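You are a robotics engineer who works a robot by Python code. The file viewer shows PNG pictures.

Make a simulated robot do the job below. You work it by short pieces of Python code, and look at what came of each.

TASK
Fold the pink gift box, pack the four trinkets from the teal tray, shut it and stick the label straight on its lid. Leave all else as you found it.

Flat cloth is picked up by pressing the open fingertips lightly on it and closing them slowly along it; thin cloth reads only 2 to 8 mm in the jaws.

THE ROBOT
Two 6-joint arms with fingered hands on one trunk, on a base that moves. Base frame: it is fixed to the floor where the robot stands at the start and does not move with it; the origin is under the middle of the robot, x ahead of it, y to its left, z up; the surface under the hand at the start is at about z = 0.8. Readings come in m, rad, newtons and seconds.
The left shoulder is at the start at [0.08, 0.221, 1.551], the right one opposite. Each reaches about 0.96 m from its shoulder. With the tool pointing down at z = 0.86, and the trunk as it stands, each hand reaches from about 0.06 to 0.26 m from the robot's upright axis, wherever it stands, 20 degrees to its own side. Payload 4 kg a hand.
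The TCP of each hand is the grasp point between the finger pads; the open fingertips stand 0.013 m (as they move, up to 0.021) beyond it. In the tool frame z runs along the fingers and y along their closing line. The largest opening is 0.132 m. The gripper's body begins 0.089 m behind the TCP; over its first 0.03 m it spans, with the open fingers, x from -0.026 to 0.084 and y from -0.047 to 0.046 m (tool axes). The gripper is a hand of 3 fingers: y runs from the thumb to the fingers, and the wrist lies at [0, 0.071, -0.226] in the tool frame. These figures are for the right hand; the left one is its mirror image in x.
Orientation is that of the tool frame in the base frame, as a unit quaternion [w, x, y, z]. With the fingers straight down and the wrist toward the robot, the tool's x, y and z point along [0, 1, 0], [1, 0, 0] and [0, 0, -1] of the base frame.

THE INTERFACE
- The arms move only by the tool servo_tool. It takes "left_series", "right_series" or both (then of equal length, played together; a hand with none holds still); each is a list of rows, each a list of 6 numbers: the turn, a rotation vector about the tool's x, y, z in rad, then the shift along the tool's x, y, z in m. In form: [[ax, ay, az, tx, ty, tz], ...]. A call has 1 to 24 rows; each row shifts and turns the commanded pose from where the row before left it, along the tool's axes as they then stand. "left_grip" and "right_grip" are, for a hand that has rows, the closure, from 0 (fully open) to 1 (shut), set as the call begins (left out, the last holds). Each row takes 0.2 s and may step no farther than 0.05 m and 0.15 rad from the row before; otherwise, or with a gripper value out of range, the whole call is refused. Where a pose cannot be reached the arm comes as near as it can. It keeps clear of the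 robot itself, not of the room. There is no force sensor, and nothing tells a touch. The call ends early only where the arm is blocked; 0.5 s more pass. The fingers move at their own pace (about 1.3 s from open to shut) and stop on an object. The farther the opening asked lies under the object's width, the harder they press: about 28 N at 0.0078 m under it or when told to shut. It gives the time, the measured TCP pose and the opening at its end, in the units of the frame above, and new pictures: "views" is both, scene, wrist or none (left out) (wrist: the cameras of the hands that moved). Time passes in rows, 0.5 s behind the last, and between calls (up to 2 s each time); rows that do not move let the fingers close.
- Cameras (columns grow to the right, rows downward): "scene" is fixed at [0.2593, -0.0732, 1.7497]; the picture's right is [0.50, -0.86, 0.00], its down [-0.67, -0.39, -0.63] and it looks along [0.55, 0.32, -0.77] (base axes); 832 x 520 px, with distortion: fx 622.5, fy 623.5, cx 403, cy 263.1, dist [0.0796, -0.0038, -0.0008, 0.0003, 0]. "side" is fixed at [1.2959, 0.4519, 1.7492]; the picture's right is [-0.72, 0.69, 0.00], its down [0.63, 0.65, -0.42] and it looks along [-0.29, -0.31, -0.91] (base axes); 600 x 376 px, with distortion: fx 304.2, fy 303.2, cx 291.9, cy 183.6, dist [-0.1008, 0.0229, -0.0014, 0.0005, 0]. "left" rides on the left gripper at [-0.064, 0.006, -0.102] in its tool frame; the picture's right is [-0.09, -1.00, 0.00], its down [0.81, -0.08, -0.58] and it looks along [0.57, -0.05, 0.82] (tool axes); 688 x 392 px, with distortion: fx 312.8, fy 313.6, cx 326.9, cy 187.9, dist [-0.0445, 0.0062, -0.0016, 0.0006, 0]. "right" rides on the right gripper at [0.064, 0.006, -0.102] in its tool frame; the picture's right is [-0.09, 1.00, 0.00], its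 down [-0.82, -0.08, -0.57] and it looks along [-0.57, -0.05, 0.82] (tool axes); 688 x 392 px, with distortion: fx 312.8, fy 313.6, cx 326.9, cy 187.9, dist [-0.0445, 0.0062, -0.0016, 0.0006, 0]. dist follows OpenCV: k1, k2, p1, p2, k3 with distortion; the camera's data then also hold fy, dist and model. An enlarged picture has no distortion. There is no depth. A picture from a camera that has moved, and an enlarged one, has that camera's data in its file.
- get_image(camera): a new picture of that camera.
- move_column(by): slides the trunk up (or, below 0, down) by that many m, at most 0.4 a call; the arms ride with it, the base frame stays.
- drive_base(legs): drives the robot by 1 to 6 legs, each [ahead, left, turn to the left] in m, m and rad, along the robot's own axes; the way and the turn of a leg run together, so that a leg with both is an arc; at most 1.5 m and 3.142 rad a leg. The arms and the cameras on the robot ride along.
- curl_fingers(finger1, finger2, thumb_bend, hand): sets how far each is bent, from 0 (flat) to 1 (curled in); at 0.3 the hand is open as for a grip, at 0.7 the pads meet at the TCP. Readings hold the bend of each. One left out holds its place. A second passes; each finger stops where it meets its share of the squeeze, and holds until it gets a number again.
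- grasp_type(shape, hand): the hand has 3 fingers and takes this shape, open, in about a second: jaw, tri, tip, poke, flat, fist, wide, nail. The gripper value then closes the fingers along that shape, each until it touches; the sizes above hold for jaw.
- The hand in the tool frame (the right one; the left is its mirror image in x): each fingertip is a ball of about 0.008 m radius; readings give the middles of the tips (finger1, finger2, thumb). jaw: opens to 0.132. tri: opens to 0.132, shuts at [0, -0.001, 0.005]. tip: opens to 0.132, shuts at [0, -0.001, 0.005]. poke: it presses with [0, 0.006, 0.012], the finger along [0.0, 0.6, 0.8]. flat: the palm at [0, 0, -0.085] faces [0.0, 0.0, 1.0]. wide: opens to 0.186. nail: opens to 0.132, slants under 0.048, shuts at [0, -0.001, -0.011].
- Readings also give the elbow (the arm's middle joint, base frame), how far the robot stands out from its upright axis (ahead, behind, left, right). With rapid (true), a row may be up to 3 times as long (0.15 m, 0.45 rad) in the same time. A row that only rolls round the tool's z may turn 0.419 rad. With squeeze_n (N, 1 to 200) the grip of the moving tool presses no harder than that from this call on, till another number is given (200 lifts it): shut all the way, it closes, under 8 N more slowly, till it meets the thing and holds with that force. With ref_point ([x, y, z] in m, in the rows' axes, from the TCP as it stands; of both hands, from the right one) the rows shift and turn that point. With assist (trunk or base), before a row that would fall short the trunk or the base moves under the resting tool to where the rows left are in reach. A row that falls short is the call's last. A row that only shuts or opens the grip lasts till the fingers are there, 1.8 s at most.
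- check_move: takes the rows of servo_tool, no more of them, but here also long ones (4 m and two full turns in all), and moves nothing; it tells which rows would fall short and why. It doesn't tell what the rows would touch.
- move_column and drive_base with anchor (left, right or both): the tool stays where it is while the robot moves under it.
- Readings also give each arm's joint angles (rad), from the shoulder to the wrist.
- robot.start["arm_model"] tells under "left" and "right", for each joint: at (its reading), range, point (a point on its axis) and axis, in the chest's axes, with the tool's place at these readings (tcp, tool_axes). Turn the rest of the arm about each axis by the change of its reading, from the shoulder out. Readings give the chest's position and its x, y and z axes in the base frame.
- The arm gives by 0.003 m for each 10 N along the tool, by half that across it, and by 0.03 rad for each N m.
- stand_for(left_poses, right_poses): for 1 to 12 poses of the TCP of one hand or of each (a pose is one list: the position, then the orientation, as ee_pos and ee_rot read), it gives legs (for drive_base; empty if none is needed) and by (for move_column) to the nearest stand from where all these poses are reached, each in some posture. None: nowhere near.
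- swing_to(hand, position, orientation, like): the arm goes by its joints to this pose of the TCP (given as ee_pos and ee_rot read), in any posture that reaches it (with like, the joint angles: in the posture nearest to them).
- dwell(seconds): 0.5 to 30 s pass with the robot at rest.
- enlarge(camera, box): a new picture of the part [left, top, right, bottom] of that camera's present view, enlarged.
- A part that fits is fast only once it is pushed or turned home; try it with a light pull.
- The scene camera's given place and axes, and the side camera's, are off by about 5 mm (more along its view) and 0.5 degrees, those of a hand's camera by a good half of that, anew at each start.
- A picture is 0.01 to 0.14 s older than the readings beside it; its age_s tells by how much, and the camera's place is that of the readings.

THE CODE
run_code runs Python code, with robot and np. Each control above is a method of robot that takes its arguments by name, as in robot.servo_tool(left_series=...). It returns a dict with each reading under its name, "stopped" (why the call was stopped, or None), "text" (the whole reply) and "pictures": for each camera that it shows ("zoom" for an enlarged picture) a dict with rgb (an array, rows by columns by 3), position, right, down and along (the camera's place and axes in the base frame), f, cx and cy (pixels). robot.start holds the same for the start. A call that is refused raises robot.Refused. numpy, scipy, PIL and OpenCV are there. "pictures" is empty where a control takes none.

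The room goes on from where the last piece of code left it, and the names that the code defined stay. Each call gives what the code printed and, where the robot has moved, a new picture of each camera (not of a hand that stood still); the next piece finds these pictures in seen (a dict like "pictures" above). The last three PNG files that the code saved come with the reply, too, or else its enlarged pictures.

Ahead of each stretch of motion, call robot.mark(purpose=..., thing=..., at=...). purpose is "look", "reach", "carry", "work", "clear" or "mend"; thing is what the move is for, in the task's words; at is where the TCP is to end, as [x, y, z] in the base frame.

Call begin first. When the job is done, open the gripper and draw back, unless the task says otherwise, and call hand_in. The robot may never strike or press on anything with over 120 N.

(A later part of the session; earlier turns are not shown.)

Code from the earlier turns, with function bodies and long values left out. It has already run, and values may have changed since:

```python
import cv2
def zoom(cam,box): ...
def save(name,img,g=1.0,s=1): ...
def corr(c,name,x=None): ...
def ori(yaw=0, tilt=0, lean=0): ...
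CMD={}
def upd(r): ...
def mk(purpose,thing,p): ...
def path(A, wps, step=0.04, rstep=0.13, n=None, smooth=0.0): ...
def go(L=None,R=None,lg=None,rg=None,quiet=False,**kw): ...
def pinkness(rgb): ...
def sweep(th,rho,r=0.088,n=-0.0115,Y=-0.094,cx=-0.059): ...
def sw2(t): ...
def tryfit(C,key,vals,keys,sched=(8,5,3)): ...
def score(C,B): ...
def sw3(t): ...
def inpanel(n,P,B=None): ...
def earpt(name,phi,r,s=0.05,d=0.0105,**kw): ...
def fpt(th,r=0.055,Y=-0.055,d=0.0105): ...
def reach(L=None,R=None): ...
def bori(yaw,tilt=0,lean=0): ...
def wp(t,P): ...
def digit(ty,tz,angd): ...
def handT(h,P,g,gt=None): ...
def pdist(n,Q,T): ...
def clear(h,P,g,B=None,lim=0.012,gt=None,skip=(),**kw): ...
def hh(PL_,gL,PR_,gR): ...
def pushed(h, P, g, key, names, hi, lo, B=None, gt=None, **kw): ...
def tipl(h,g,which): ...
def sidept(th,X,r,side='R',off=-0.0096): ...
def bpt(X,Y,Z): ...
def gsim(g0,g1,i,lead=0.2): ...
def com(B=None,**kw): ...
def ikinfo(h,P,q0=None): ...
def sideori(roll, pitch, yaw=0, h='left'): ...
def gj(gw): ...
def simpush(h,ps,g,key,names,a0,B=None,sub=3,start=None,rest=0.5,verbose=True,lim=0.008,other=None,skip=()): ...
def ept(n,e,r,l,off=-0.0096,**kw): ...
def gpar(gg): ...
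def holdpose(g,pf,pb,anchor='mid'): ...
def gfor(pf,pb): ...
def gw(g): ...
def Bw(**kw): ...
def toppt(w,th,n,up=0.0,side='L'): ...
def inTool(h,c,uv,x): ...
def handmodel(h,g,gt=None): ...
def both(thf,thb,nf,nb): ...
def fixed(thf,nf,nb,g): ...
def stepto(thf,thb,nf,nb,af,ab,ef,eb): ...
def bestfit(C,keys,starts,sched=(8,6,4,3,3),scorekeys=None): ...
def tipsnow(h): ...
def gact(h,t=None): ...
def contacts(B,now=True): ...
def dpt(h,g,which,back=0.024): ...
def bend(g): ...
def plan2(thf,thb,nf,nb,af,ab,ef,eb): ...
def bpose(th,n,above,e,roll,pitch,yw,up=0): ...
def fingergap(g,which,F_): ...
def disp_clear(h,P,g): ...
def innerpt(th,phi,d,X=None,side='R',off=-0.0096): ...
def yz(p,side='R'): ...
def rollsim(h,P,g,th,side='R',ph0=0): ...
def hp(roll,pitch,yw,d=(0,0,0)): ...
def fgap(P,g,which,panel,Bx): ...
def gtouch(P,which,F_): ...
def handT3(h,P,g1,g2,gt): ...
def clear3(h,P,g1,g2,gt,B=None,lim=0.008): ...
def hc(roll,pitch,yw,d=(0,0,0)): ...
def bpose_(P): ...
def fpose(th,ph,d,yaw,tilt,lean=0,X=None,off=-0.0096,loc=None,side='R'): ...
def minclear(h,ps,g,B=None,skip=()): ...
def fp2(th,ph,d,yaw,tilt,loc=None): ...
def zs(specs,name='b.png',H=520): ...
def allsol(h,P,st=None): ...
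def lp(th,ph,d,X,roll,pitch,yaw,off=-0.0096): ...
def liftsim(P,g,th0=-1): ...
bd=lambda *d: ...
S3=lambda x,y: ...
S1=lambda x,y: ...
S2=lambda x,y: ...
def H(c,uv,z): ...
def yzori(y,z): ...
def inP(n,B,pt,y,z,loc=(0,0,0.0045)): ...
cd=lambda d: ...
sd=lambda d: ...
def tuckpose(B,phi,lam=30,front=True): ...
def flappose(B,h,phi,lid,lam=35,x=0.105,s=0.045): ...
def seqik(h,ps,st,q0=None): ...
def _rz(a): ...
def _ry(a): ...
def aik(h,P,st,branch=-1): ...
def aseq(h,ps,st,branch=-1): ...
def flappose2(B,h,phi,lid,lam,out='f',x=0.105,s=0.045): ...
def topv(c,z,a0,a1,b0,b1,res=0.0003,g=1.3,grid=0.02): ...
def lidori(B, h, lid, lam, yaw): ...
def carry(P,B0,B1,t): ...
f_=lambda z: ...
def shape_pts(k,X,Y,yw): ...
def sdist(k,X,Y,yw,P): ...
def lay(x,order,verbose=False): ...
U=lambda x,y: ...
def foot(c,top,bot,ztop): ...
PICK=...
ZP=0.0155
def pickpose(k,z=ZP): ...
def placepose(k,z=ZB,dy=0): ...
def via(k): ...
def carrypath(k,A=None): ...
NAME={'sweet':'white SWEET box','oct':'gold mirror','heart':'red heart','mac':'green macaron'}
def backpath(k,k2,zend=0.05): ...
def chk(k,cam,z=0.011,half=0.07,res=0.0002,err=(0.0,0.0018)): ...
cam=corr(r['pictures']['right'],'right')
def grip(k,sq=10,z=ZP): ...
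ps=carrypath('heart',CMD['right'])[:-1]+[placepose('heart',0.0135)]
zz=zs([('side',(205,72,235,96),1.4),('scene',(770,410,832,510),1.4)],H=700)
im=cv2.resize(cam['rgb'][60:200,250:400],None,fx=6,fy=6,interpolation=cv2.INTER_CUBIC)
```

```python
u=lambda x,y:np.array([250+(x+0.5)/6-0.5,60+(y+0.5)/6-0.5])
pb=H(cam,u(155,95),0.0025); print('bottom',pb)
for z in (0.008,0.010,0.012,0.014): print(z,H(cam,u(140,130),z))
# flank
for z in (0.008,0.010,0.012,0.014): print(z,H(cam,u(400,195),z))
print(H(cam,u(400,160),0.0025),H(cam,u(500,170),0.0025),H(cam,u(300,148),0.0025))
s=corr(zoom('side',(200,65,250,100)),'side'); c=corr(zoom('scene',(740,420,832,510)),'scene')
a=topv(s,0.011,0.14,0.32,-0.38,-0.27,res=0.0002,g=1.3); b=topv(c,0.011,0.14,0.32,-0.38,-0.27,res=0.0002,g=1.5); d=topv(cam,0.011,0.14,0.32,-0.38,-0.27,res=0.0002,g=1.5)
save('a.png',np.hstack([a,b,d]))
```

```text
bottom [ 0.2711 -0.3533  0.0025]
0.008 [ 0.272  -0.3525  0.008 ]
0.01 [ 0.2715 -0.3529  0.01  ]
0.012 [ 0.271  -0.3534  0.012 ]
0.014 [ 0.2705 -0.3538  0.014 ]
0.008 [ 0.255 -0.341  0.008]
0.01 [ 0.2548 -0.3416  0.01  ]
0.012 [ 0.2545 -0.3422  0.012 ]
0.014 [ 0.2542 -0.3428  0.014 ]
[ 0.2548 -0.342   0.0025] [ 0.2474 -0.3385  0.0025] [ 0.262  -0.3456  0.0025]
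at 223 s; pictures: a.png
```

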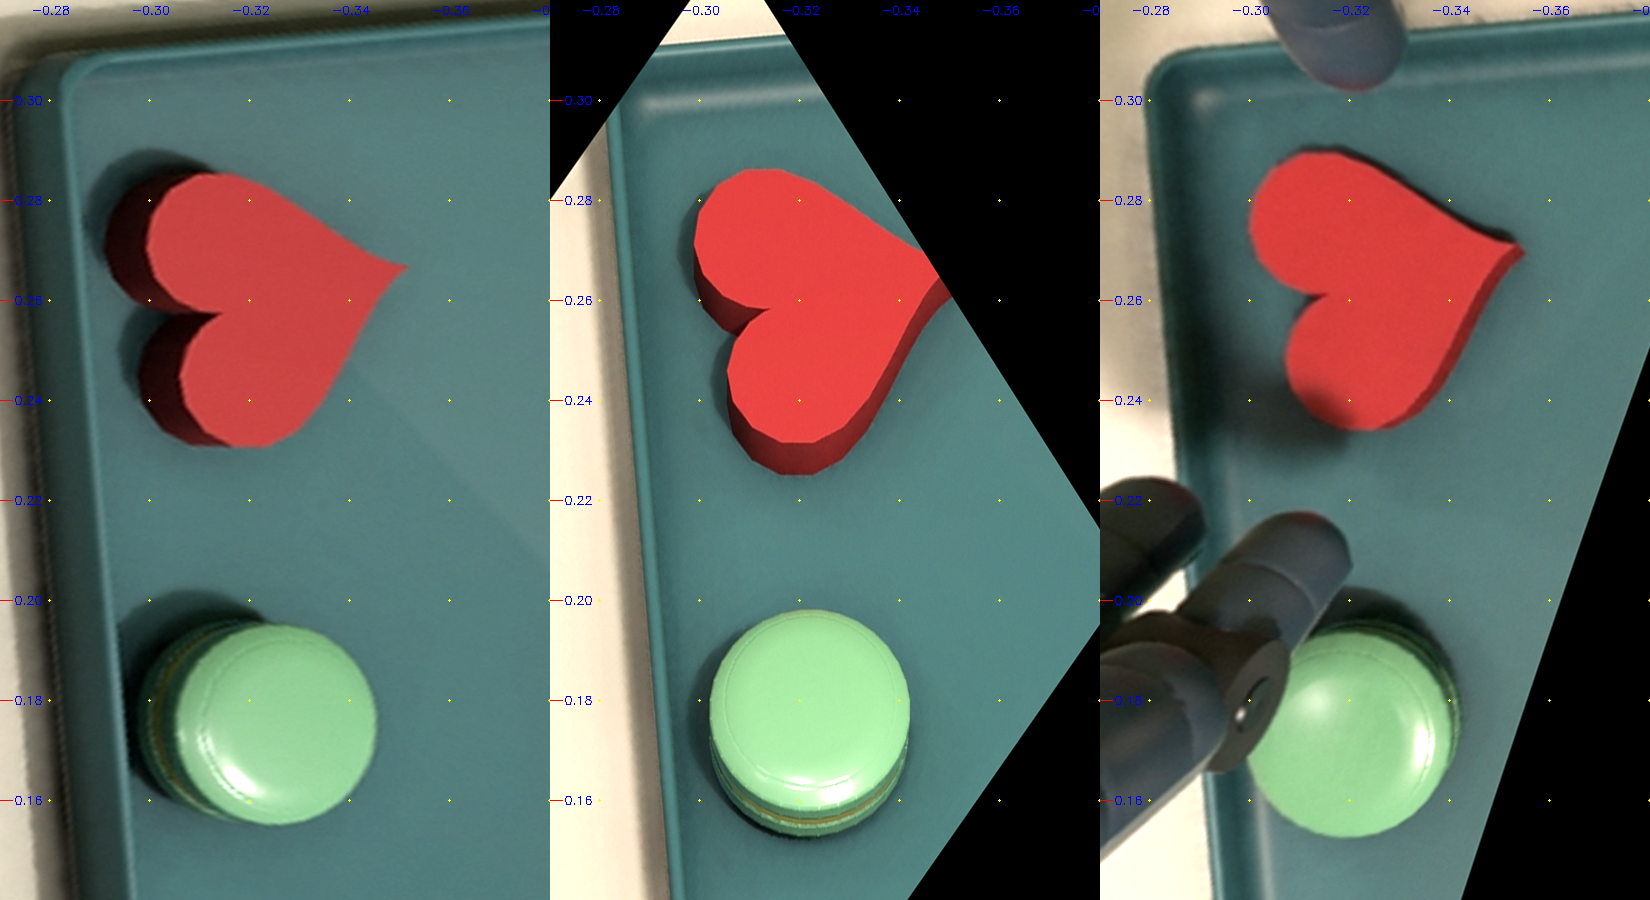

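```python
PICK['heart']=((0.2566,-0.3245),166,0.54)
TILT={'heart':1.3}
def pickpose(k,z=ZP): return (np.array([*PICK[k][0],z]),ori(PICK[k][1],TILT.get(k,0)))
v=via('heart')
ps=path(CMD['right'],[v[4],v[3],v[2],v[1],pickpose('heart',0.04)],step=0.042,rstep=0.14,smooth=0.6)
print(minclear('right',ps,0.54),reach(None,ps),len(ps))
mk('mend',NAME['heart'],pickpose('heart')[0])
r=go(None,ps,rg=0.54,views='wrist')
cam=corr(r['pictures']['right'],'right'); chk('heart',cam,z=0.0115,err=(-0.0007,0.0007))
```

```text
{'F': (9.7, 'f1mid', 0), 'oR': (19.4, 'thtip', 3), 'sR': (19.2, 'thtip', 3), 'iR': (19.4, 'thtip', 3)} every row is in reach 14
NOTE ["right joints allow a turn about the tool's z of: [0.873, -0.175]"]
right [ 0.2549 -0.3266  0.04  ] yaw,tilt,lean [166.    1.5  -0.1] gap 0.0606  err(mm) [-1.7 -2.1  0. ] rot [0.1 0.2 0. ]
   tips [[0.2149, -0.3292, 0.0362], [0.2218, -0.3055, 0.0362], [0.293, -0.3358, 0.035]] q [-0.051  0.684  0.864 -0.234 -0.909 -2.758]
t 226.1 stand [-0.496 -0.123  0.582  0.164] stopped None
at 226 s; pictures: scene, right, side, a.png
```

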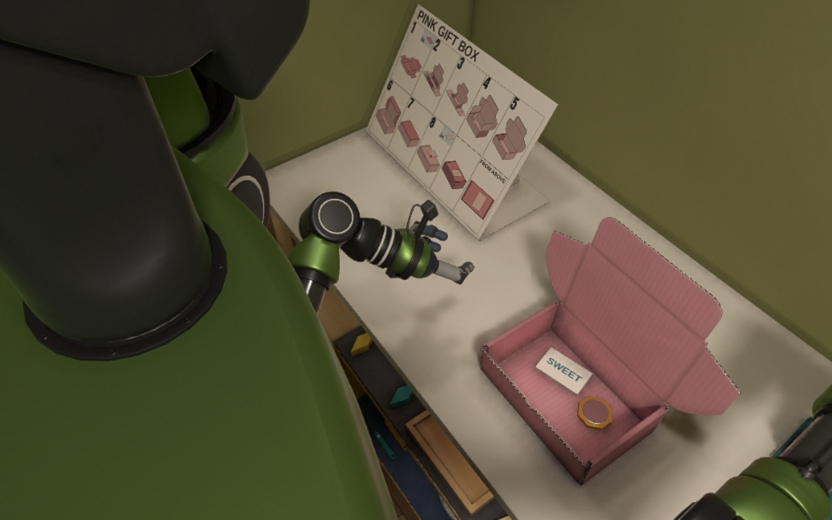

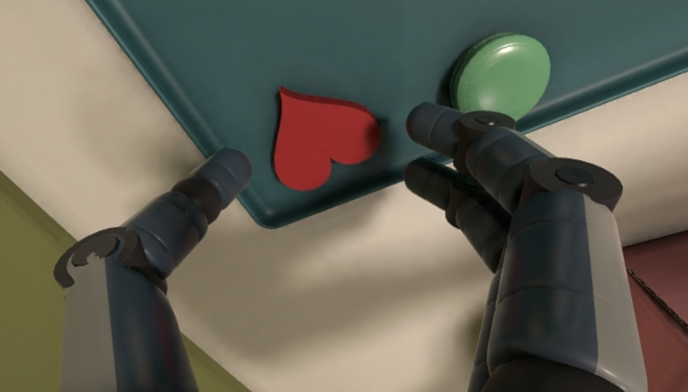

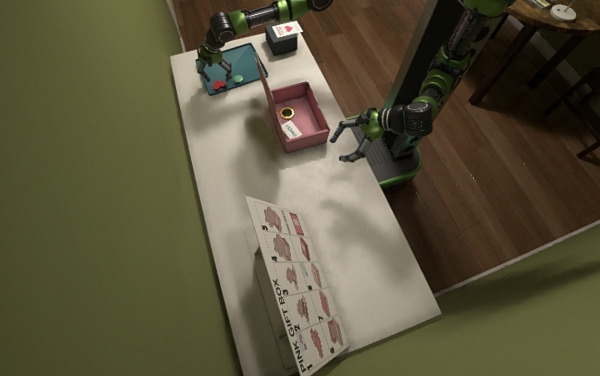

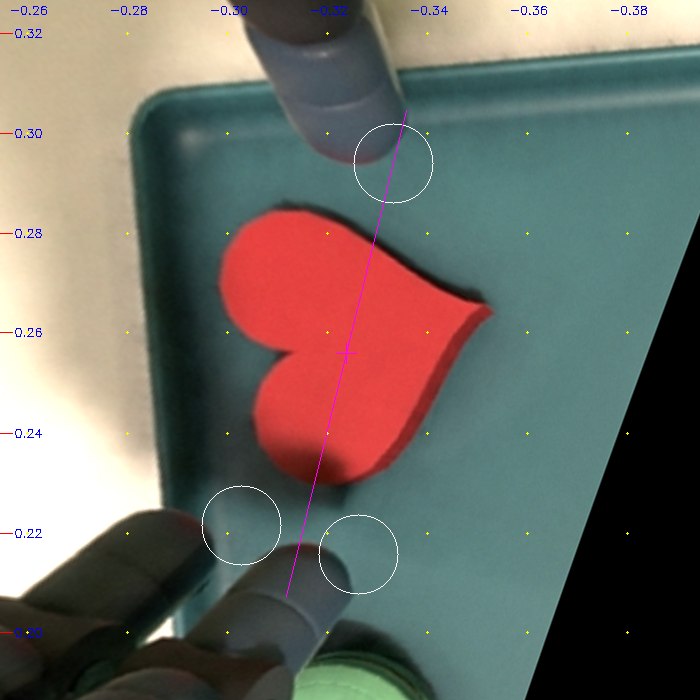

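```python
PICK['heart']=((0.2575,-0.3208),169,0.54); TILT['heart']=0.7
P=pickpose('heart',0.0150); mk('mend',NAME['heart'],P[0])
go(None,[pickpose('heart',0.028),pickpose('heart',0.019),P])
r=go(None,[P],rg=1.0,squeeze_n=10); print(r['right_bend'],r['right_fingertips'])
zs([('right',(200,40,500,260),1.5),('side',(195,60,245,98),1.3)])
```

```text
NOTE ["right joints allow a turn about the tool's z of: [0.698, 0.0]"]
right [ 0.2576 -0.321   0.0143] yaw,tilt,lean [168.8   0.7   0.1] gap 0.0604  err(mm) [ 0.1 -0.2 -0.7] rot [-0.1  0.  -0.2]
   tips [[0.2178, -0.3255, 0.01], [0.2236, -0.3015, 0.0099], [0.2962, -0.3283, 0.0098]] q [-0.056  0.705  0.747 -0.23  -0.794 -2.78 ]
t 227.7 stand [-0.496 -0.123  0.582  0.164] stopped None
NOTE ["right joints allow a turn about the tool's z of: [0.698, 0.0]"]
right [ 0.2581 -0.3216  0.0155] yaw,tilt,lean [168.9   0.6   0.1] gap 0.0433  err(mm) [ 0.6 -0.8  0.5] rot [-0.1 -0.1 -0.1]
   tips [[0.2286, -0.3279, 0.0105], [0.233, -0.3038, 0.0108], [0.2888, -0.3272, 0.013]] q [-0.056  0.707  0.745 -0.23  -0.792 -2.78 ]
t 229.2 stand [-0.496 -0.123  0.582  0.164] stopped None
[0.58, 0.58, 0.56] [[0.0119, 0.0277, 0.0053], [-0.0126, 0.028, 0.005], [-0.0004, -0.0312, 0.0022]]
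at 229 s; pictures: scene, right, side, b.png
```

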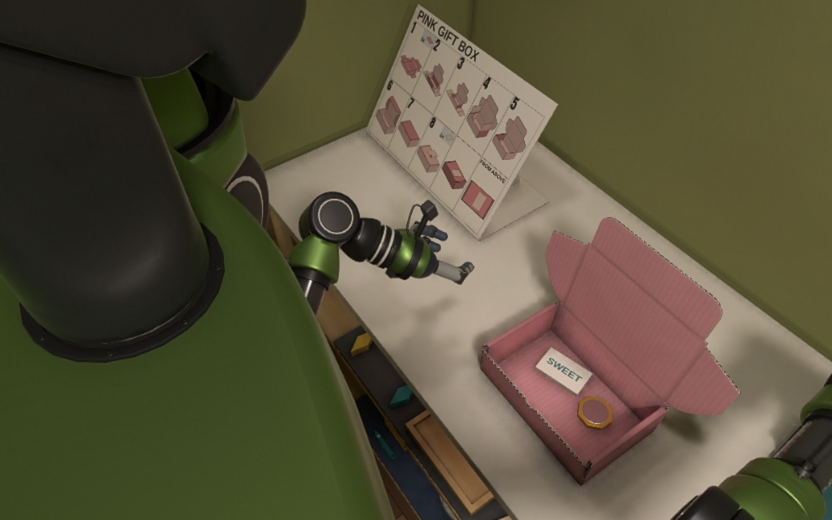

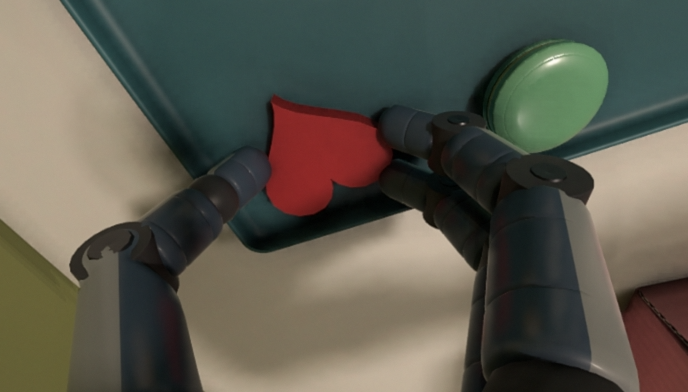

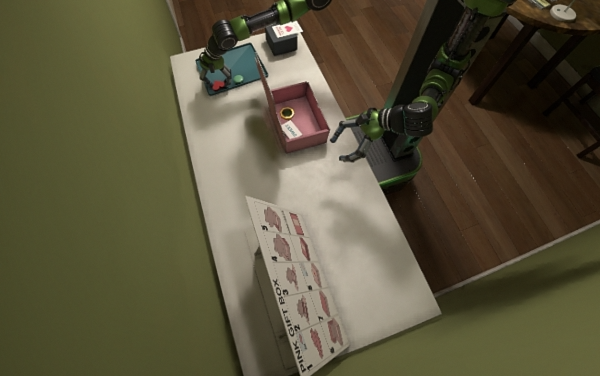

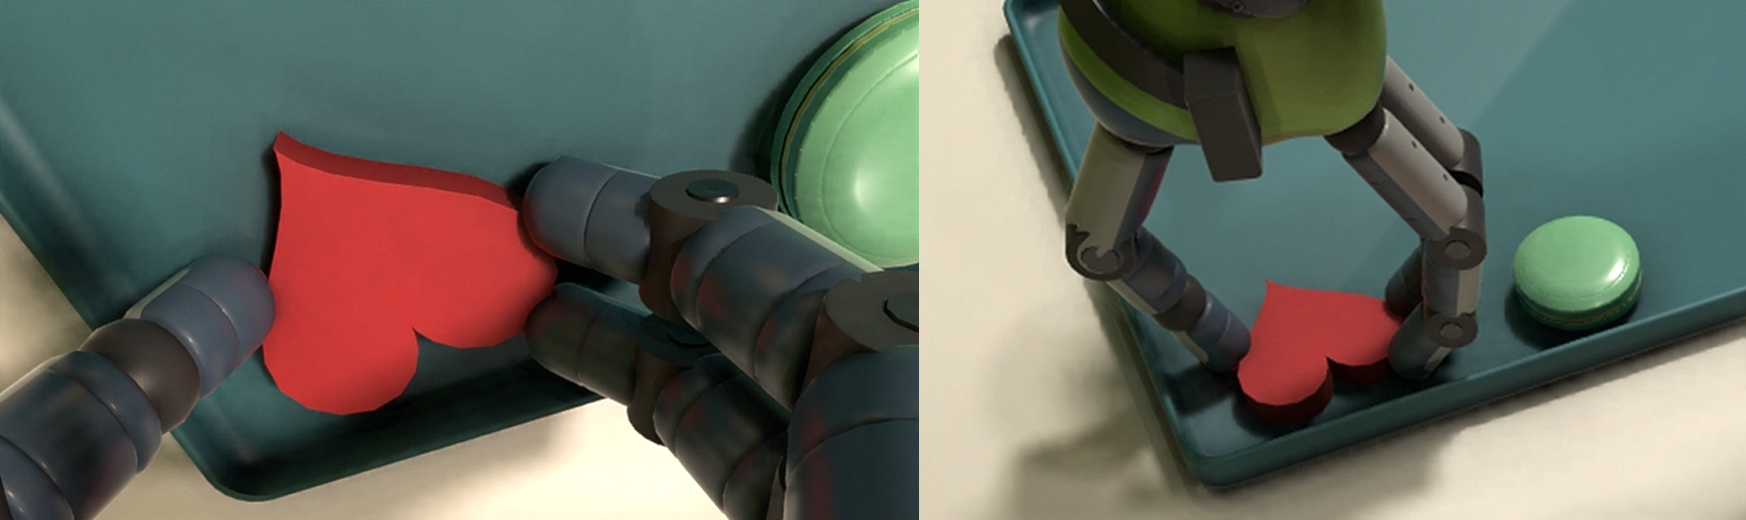

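```python
mk('carry',NAME['heart'],placepose('heart')[0])
r=go(None,[pickpose('heart',z) for z in (0.017,0.021,0.027,0.035)]); print(r['right_bend'],r['right_fingertips'])
zs([('right',(200,40,500,260),1.5),('side',(195,60,245,98),1.3)])
```

```text
NOTE ["right joints allow a turn about the tool's z of: [0.873, 0.0]"]
right [ 0.2569 -0.3208  0.0341] yaw,tilt,lean [168.9   0.9   0.2] gap 0.0349  err(mm) [-0.6  0.  -0.9] rot [-0.2  0.2 -0.1]
   tips [[0.231, -0.3277, 0.0293], [0.2347, -0.304, 0.0292], [0.2821, -0.3264, 0.0309]] q [-0.056  0.688  0.836 -0.215 -0.866 -2.801]
t 230.7 stand [-0.496 -0.123  0.582  0.164] stopped None
[0.6, 0.6, 0.59] [[0.0118, 0.024, 0.0052], [-0.0122, 0.0249, 0.0052], [0.0006, -0.0259, 0.0028]]
at 231 s; pictures: scene, right, side, b.png
```

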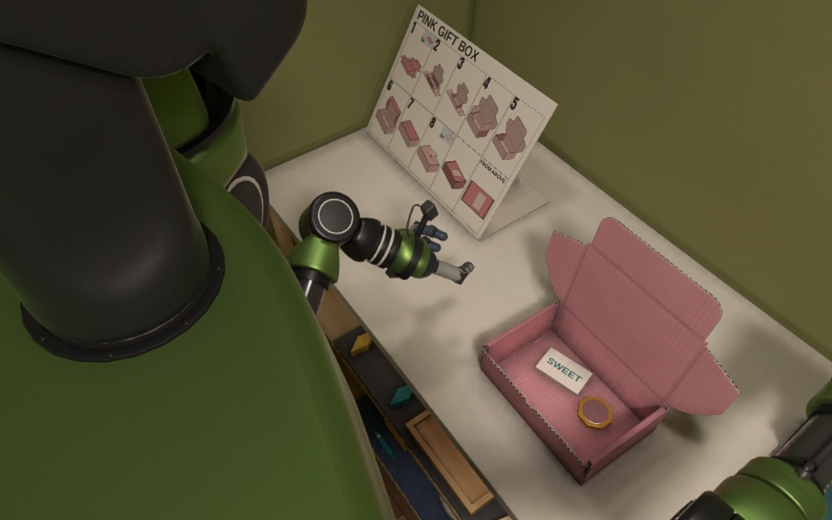

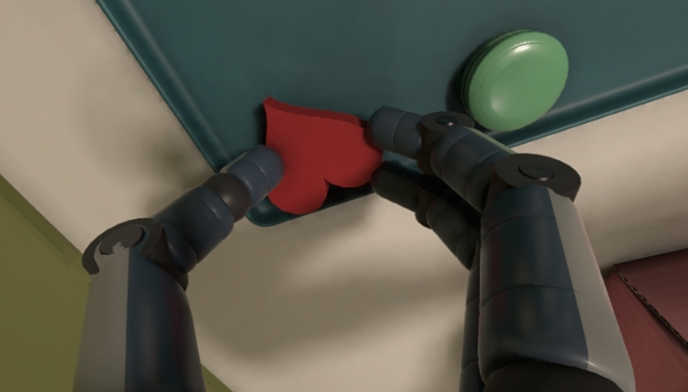

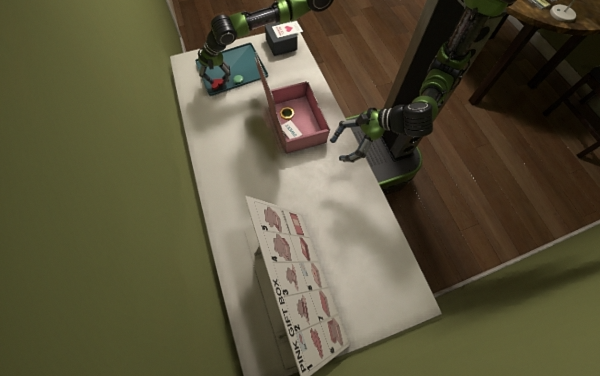

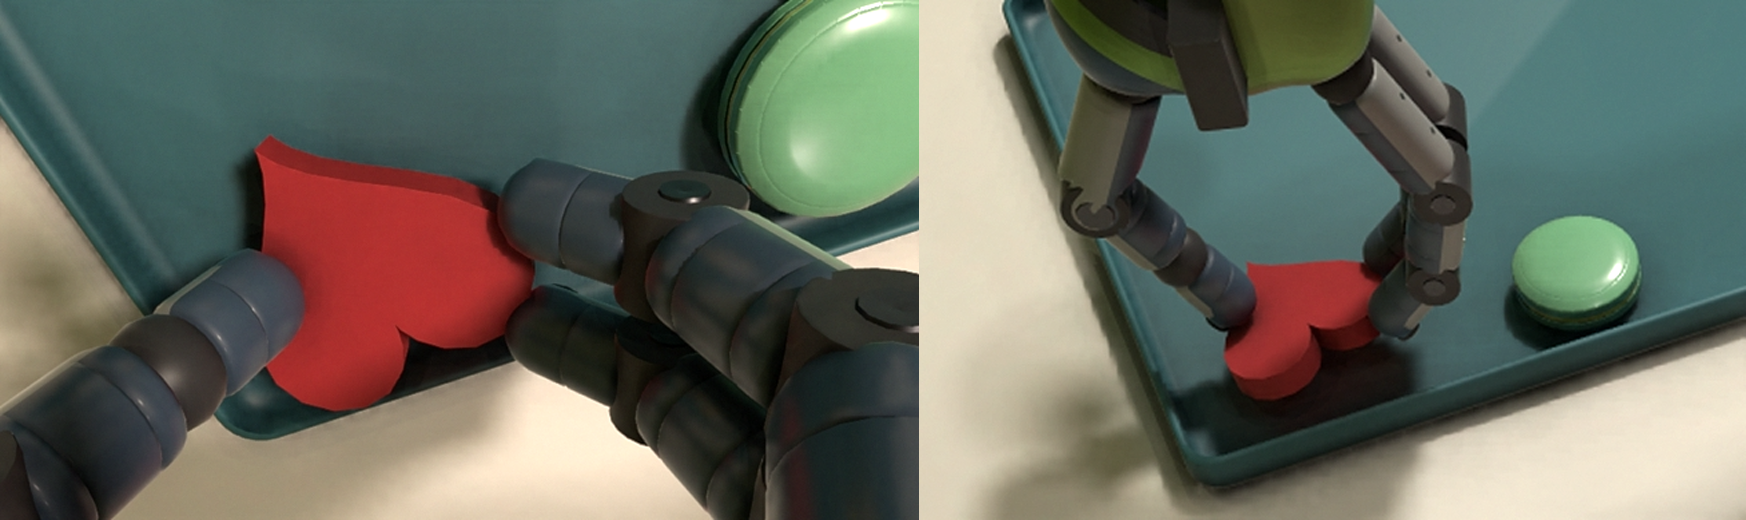

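```python
r=robot.get_image(camera='right'); print({k:r[k] for k in r if k in('t','right_finger_gap','right_fingertips','right_bend')})
c3=corr(r['pictures']['right'],'right')
zs([('right',(200,40,500,260),1.5),('side',(200,68,235,94),1.5)])
```

```text
{}
at 231 s; pictures: b.png
```

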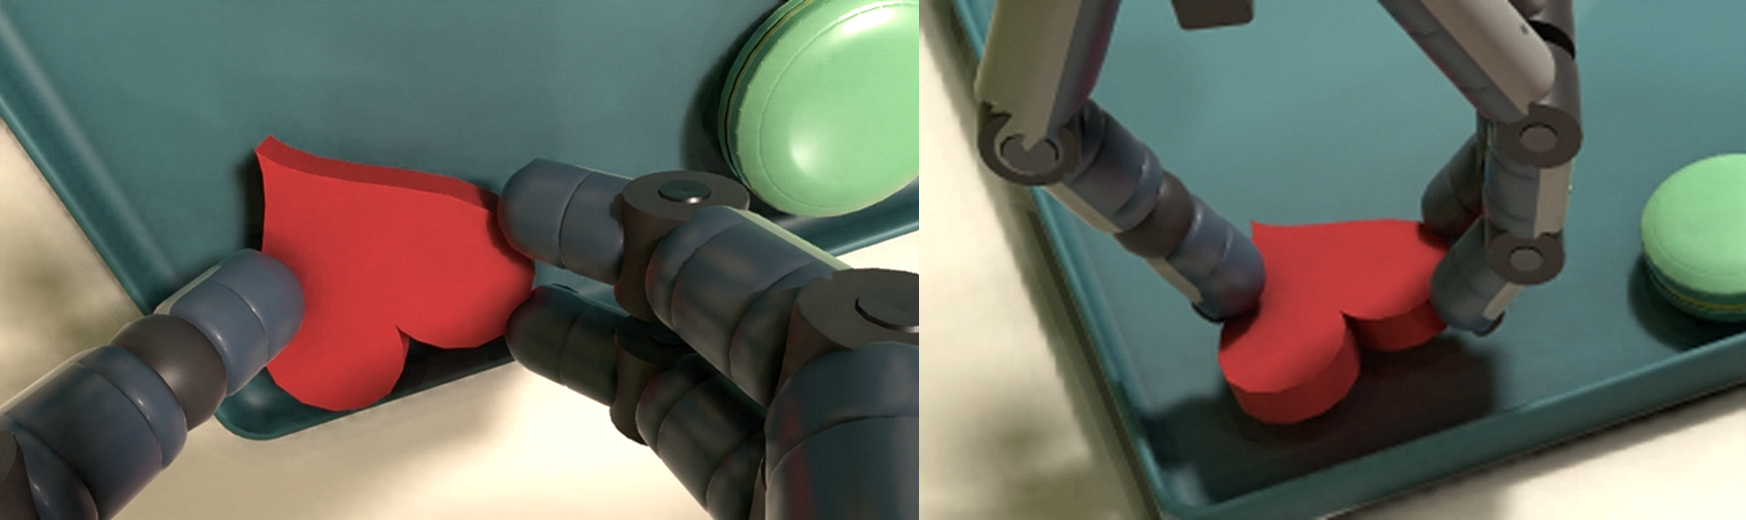

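```python
r=upd(robot.dwell(seconds=1.0)); print(r['right_finger_gap'],r['right_bend'],r['right_fingertips'])
zs([('right',(200,40,500,260),1.5),('side',(200,68,235,94),1.5)])
```

```text
0.0354 [0.61, 0.6, 0.59] [[0.0121, 0.0234, 0.0049], [-0.0122, 0.0247, 0.0047], [0.0, -0.0257, 0.0032]]
at 232 s; pictures: scene, side, b.png
```

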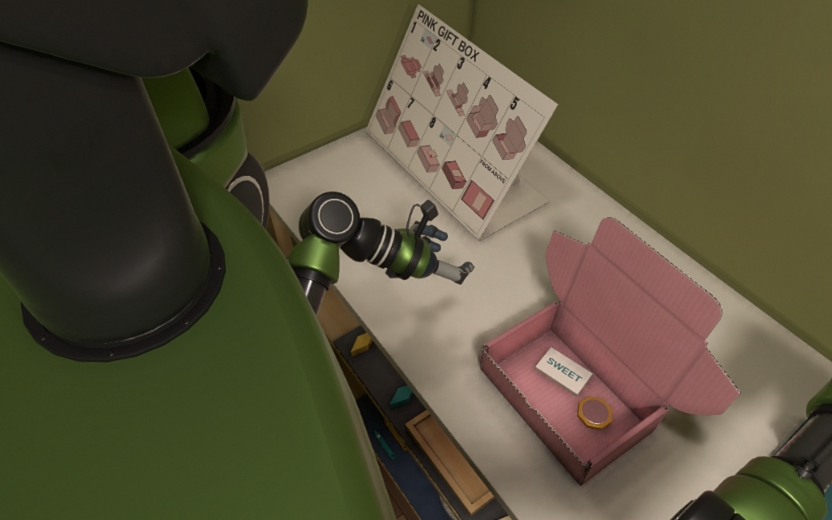

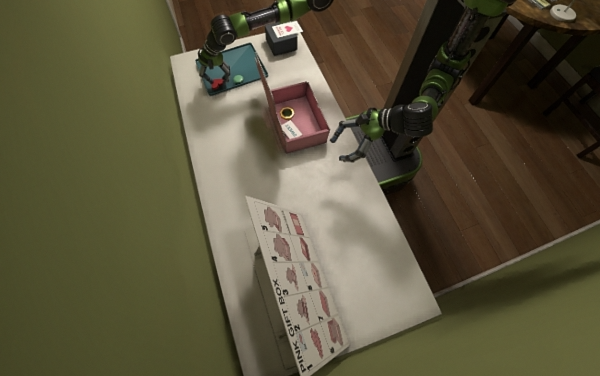

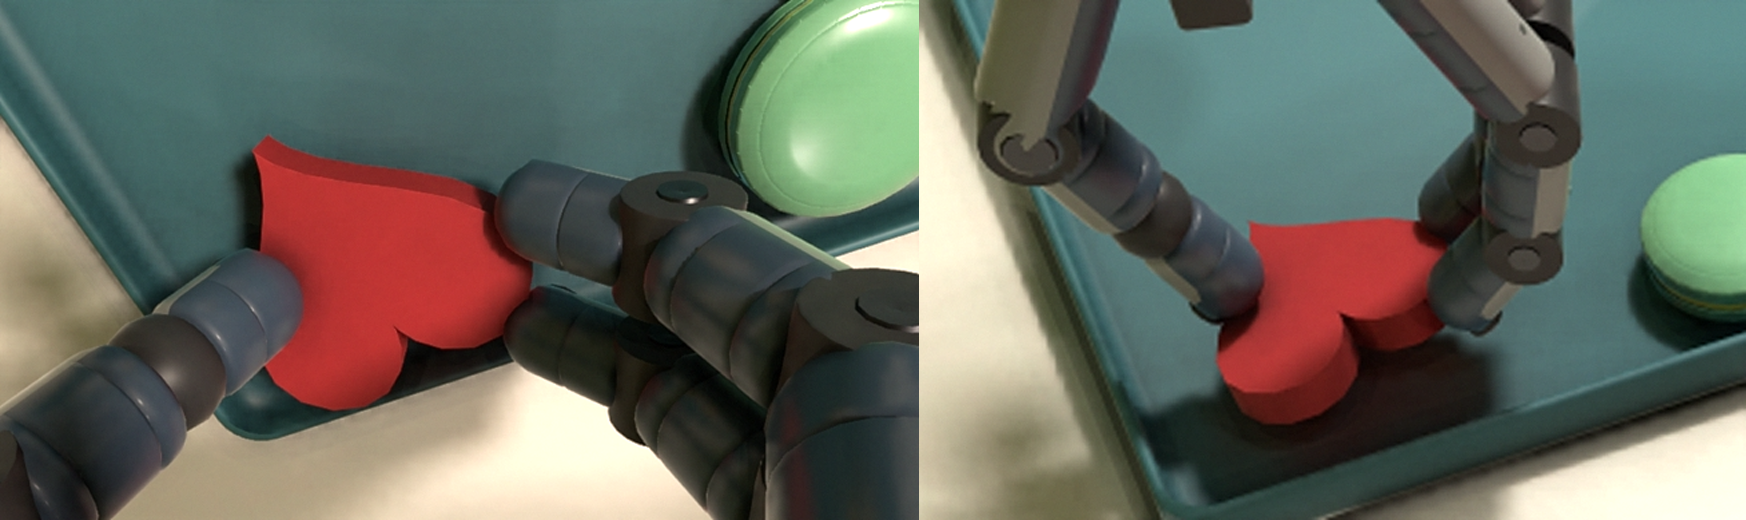

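```python
v=via('heart'); v=[v[0]]+[(p+[0,0,0.004],R) for p,R in v[1:4]]+[v[4]]
full=path(CMD['right'],v+[placepose('heart',0.0195)],n=200,smooth=0.6,step=0.042,rstep=0.14)
N=21; s=np.arange(1,N+1)/N
def ease(s,a=0.2):
    vm=1/(1-a); return np.where(s<a,vm*s*s/(2*a),np.where(s>1-a,1-vm*(1-s)**2/(2*a),vm*(s-a/2)))
ps=[full[min(199,max(0,int(round(x*200))-1))] for x in ease(s)]
print(minclear('right',ps,0.7),reach(None,ps),np.round([p[0] for p in ps],3))
r=go(None,ps); print(r['right_fingertips'])
zs([('side',(215,45,415,195),1.2),('right',(170,20,530,280),1.5)])
```

```text
{'F': (11.3, 'f1prox', 19), 'base': (6.0, 'f1tip', 20)} every row is in reach [[ 0.258 -0.321  0.038]
 [ 0.249 -0.322  0.046]
 [ 0.232 -0.323  0.054]
 [ 0.206 -0.325  0.063]
 [ 0.174 -0.328  0.074]
 [ 0.144 -0.331  0.084]
 [ 0.114 -0.331  0.094]
 [ 0.089 -0.317  0.101]
 [ 0.071 -0.289  0.106]
 [ 0.053 -0.261  0.11 ]
 [ 0.036 -0.232  0.114]
 [ 0.023 -0.201  0.115]
 [ 0.013 -0.169  0.114]
 [ 0.003 -0.136  0.113]
 [-0.006 -0.104  0.112]
 [-0.013 -0.08   0.104]
 [-0.014 -0.07   0.08 ]
 [-0.014 -0.066  0.055]
 [-0.014 -0.064  0.036]
 [-0.014 -0.064  0.022]
 [-0.014 -0.064  0.019]]
NOTE ["right joints allow a turn about the tool's z of: [0.0, -1.745]"]
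right [-0.0153 -0.0625  0.0211] yaw,tilt,lean [105.5  -0.1   0.1] gap 0.0346  err(mm) [-0.9  1.9  1.6] rot [-0.1  0.1  0. ]
   tips [[-0.0332, -0.0431, 0.0162], [-0.0102, -0.0354, 0.0163], [-0.0085, -0.0876, 0.0188]] q [-0.733  0.377  1.302 -0.667 -1.955 -1.271]
t 236.6 stand [-0.496 -0.122  0.582  0.164] stopped None
[[0.0121, 0.0234, 0.0049], [-0.0122, 0.0247, 0.0047], [0.0001, -0.026, 0.0024]]
at 237 s; pictures: scene, right, side, b.png
```

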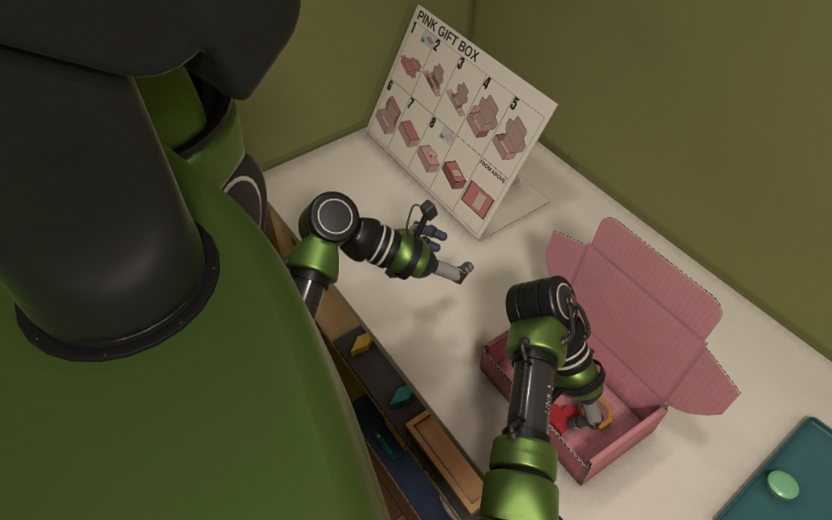

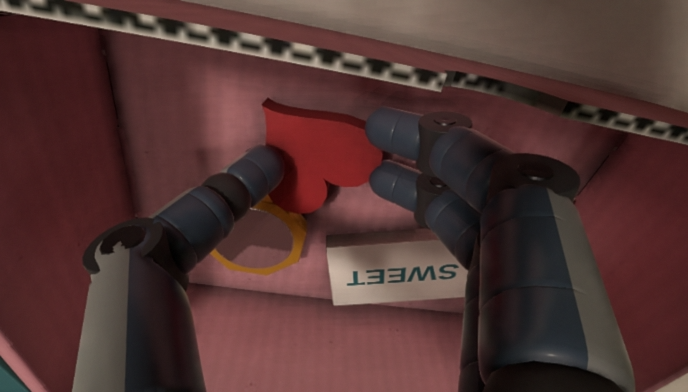

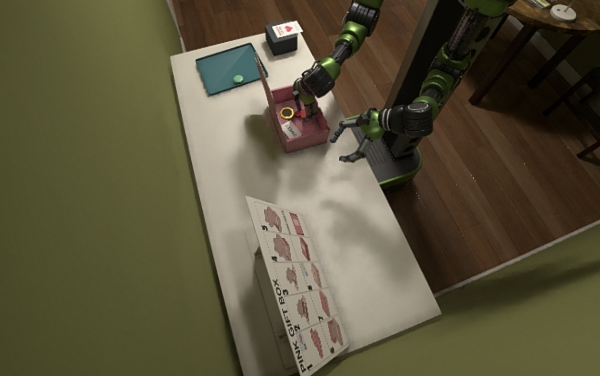

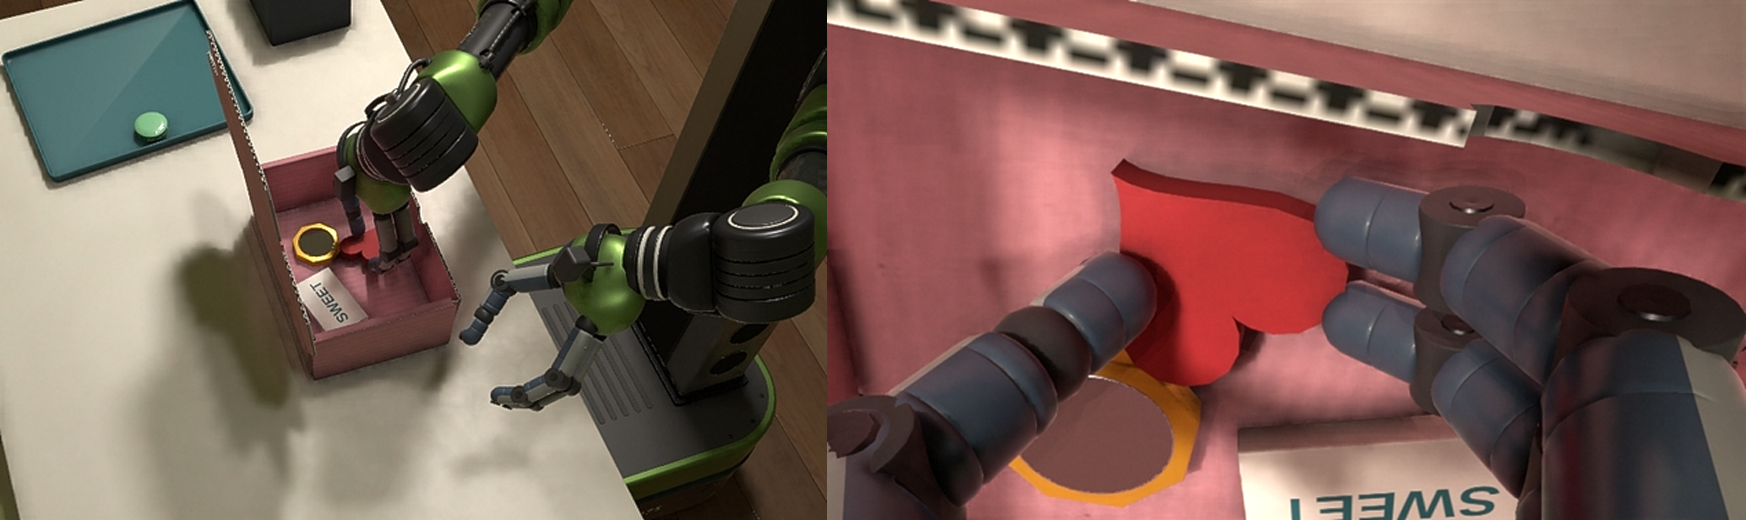

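```python
up,rest=backpath('heart','mac',zend=0.04)
up=[placepose('heart',0.04)]
ps=[CMD['right']]+up+rest
m=minclear('right',ps,0.56); print(m,reach(None,ps),len(ps)); assert all(v[0]>4 for k,v in m.items() if k!='base')
mk('clear',NAME['heart'],up[-1][0])
go(None,[CMD['right']]+up,rg=0.57,quiet=True)
mk('reach',NAME['mac'],pickpose('mac')[0])
r=go(None,rest,views='wrist'); PICK['mac']=(PICK['mac'][0],170,0.57)
cam=corr(r['pictures']['right'],'right'); chk('mac',cam,z=0.0115,err=(0,0))
```

```text
{'base': (6.0, 'f1tip', 0), 'F': (10.3, 'f1mid', 2), 'oR': (19.5, 'thtip', 5), 'sR': (20.0, 'f1tip', 6)} every row is in reach 14
NOTE ["right joints allow a turn about the tool's z of: [0.0, -1.745]"]
NOTE ["right joints allow a turn about the tool's z of: [2.269, 0.0]"]
right [ 0.1721 -0.3224  0.0388] yaw,tilt,lean [169.9  -0.2  -0. ] gap 0.0564  err(mm) [-2.9  0.8 -1.2] rot [ 0.  -0.2 -0.1]
   tips [[0.1349, -0.3275, 0.0344], [0.1386, -0.3039, 0.0336], [0.2094, -0.3294, 0.035]] q [-0.058  0.382  1.347 -0.176 -1.049 -2.868]
t 241.7 stand [-0.496 -0.123  0.582  0.164] stopped None
at 242 s; pictures: scene, right, side, a.png
```

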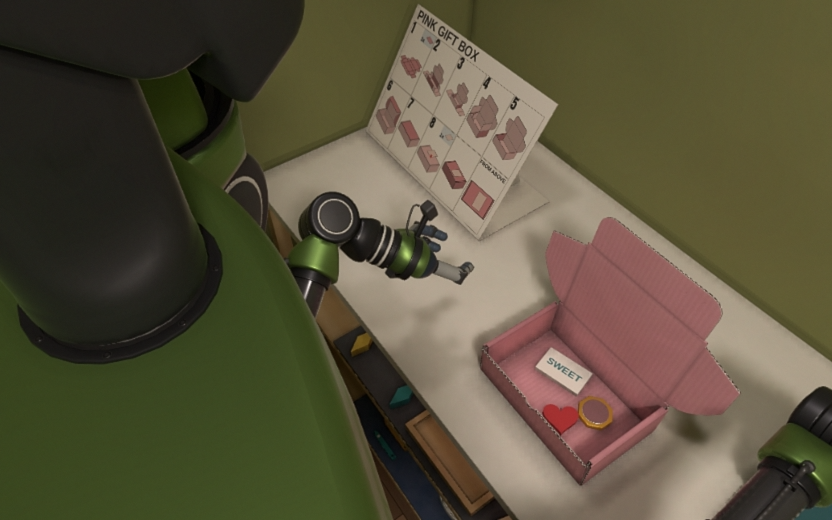

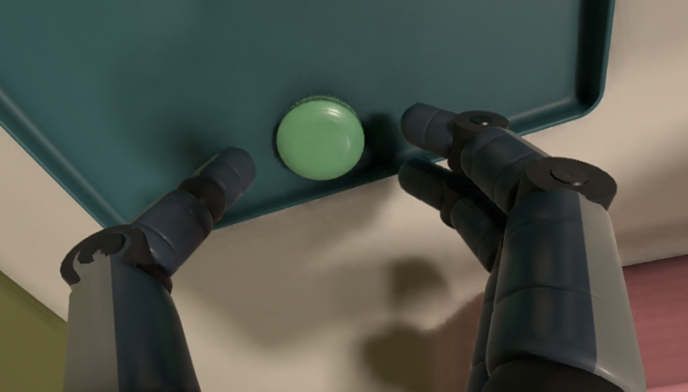

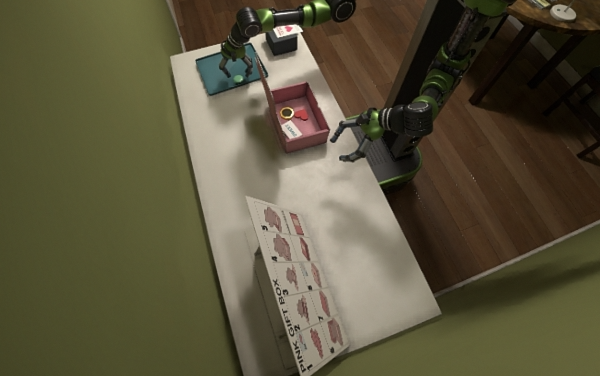

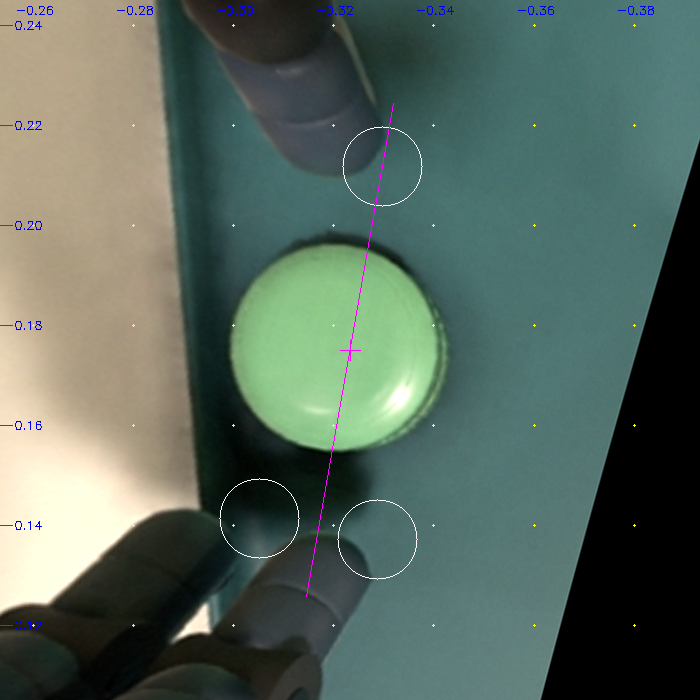

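```python
PICK['mac']=((0.1778,-0.3232),173.5,0.60); TILT['mac']=0.7
P=pickpose('mac',0.0162); ps=[pickpose('mac',0.028),pickpose('mac',0.020),P]; print(reach(None,ps))
go(None,ps,rg=0.60)
r=go(None,[P],rg=1.0,squeeze_n=7); print(r['right_bend'],r['right_fingertips'])
zs([('right',(200,40,500,260),1.5),('side',(215,60,265,98),1.3)])
```

```text
every row is in reach
NOTE ["right joints allow a turn about the tool's z of: [1.92, 0.0]"]
right [ 0.1773 -0.3228  0.0155] yaw,tilt,lean [173.5   0.8   0.2] gap 0.0518  err(mm) [-0.5  0.4 -0.7] rot [-0.2  0.1  0. ]
   tips [[0.1419, -0.3311, 0.0113], [0.1447, -0.308, 0.0104], [0.2123, -0.3278, 0.0107]] q [-0.051  0.403  1.257 -0.131 -0.984 -2.939]
t 242.8 stand [-0.496 -0.123  0.582  0.164] stopped None
NOTE ["right joints allow a turn about the tool's z of: [1.92, 0.0]"]
right [ 0.1774 -0.3226  0.0151] yaw,tilt,lean [173.5   0.8   0.2] gap 0.0334  err(mm) [-0.4  0.6 -1.1] rot [-0.2  0.1  0. ]
   tips [[0.151, -0.3317, 0.0102], [0.153, -0.3078, 0.0104], [0.2007, -0.3255, 0.0109]] q [-0.051  0.403  1.257 -0.131 -0.984 -2.939]
t 244.3 stand [-0.496 -0.123  0.582  0.164] stopped None
[0.6, 0.59, 0.61] [[0.012, 0.0251, 0.0053], [-0.0119, 0.0258, 0.005], [0.0003, -0.0236, 0.0039]]
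at 244 s; pictures: scene, right, side, b.png
```

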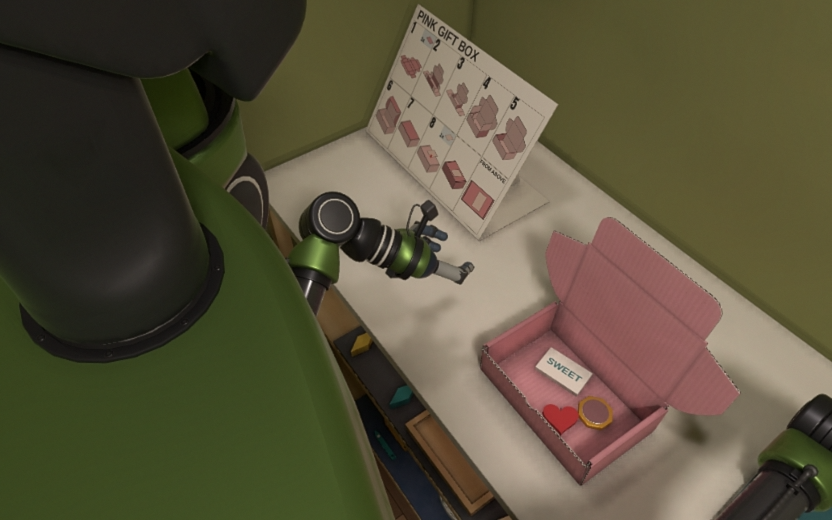

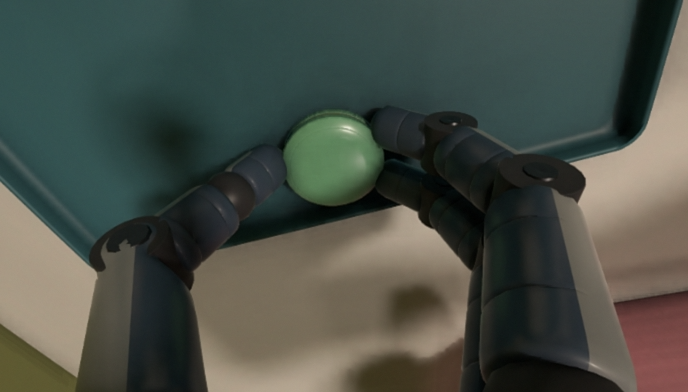

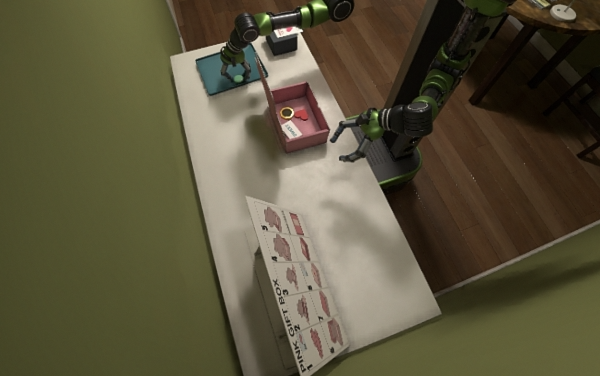

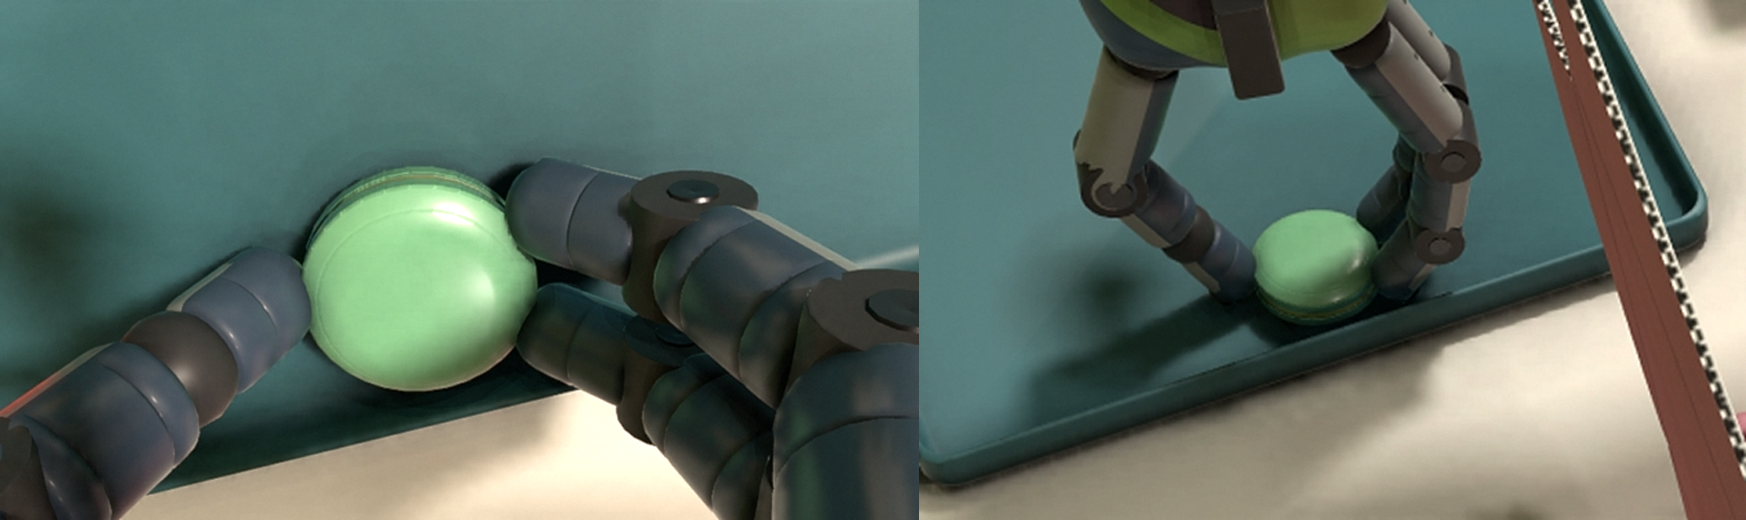

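```python
c=corr(zoom('scene',(480,310,680,470)),'scene'); s=corr(zoom('side',(265,85,335,150)),'side')
ims=[]
for cc in (c,s):
    im=topv(cc,0.011,-0.07,0.11,-0.17,0.08,res=0.0003,g=1.5); px=lambda p:(int((0.08-p[1])/0.0003),int((0.11-p[0])/0.0003))
    P=placepose('mac'); cv2.circle(im,px(P[0]),int(0.02/0.0003),(0,255,0),1)
    for d in ('f1','f2','th'): cv2.circle(im,px(P[0]+P[1]@tipl('right',0.6,d)),int(0.008/0.0003),(255,255,255),1)
    ims.append(im)
save('a.png',np.hstack(ims))
ps=[pickpose('mac',0.019),pickpose('mac',0.027)]; ps+=path(ps[-1],via('mac')+[placepose('mac',0.024)],step=0.04,rstep=0.14,smooth=0.6)+[placepose('mac',0.0130)]
print(minclear('right',ps,0.7),minclear('right',ps[-3:],0.6),reach(None,ps),len(ps))
```

```text
{'base': (-0.5, 'f1tip', 16), 'F': (12.2, 'f1prox', 16), 'eFL': (16.2, 'f2prox', 15), 'sL': (17.5, 'f2prox', 15), 'iL': (16.5, 'f2prox', 16)} {'F': (10.5, 'f1prox', 2), 'base': (-0.5, 'f1tip', 2), 'eFL': (13.6, 'f2prox', 2), 'sL': (14.7, 'f2prox', 1), 'iL': (13.9, 'f2prox', 2)} every row is in reach 17
at 244 s; pictures: scene, side, a.png
```

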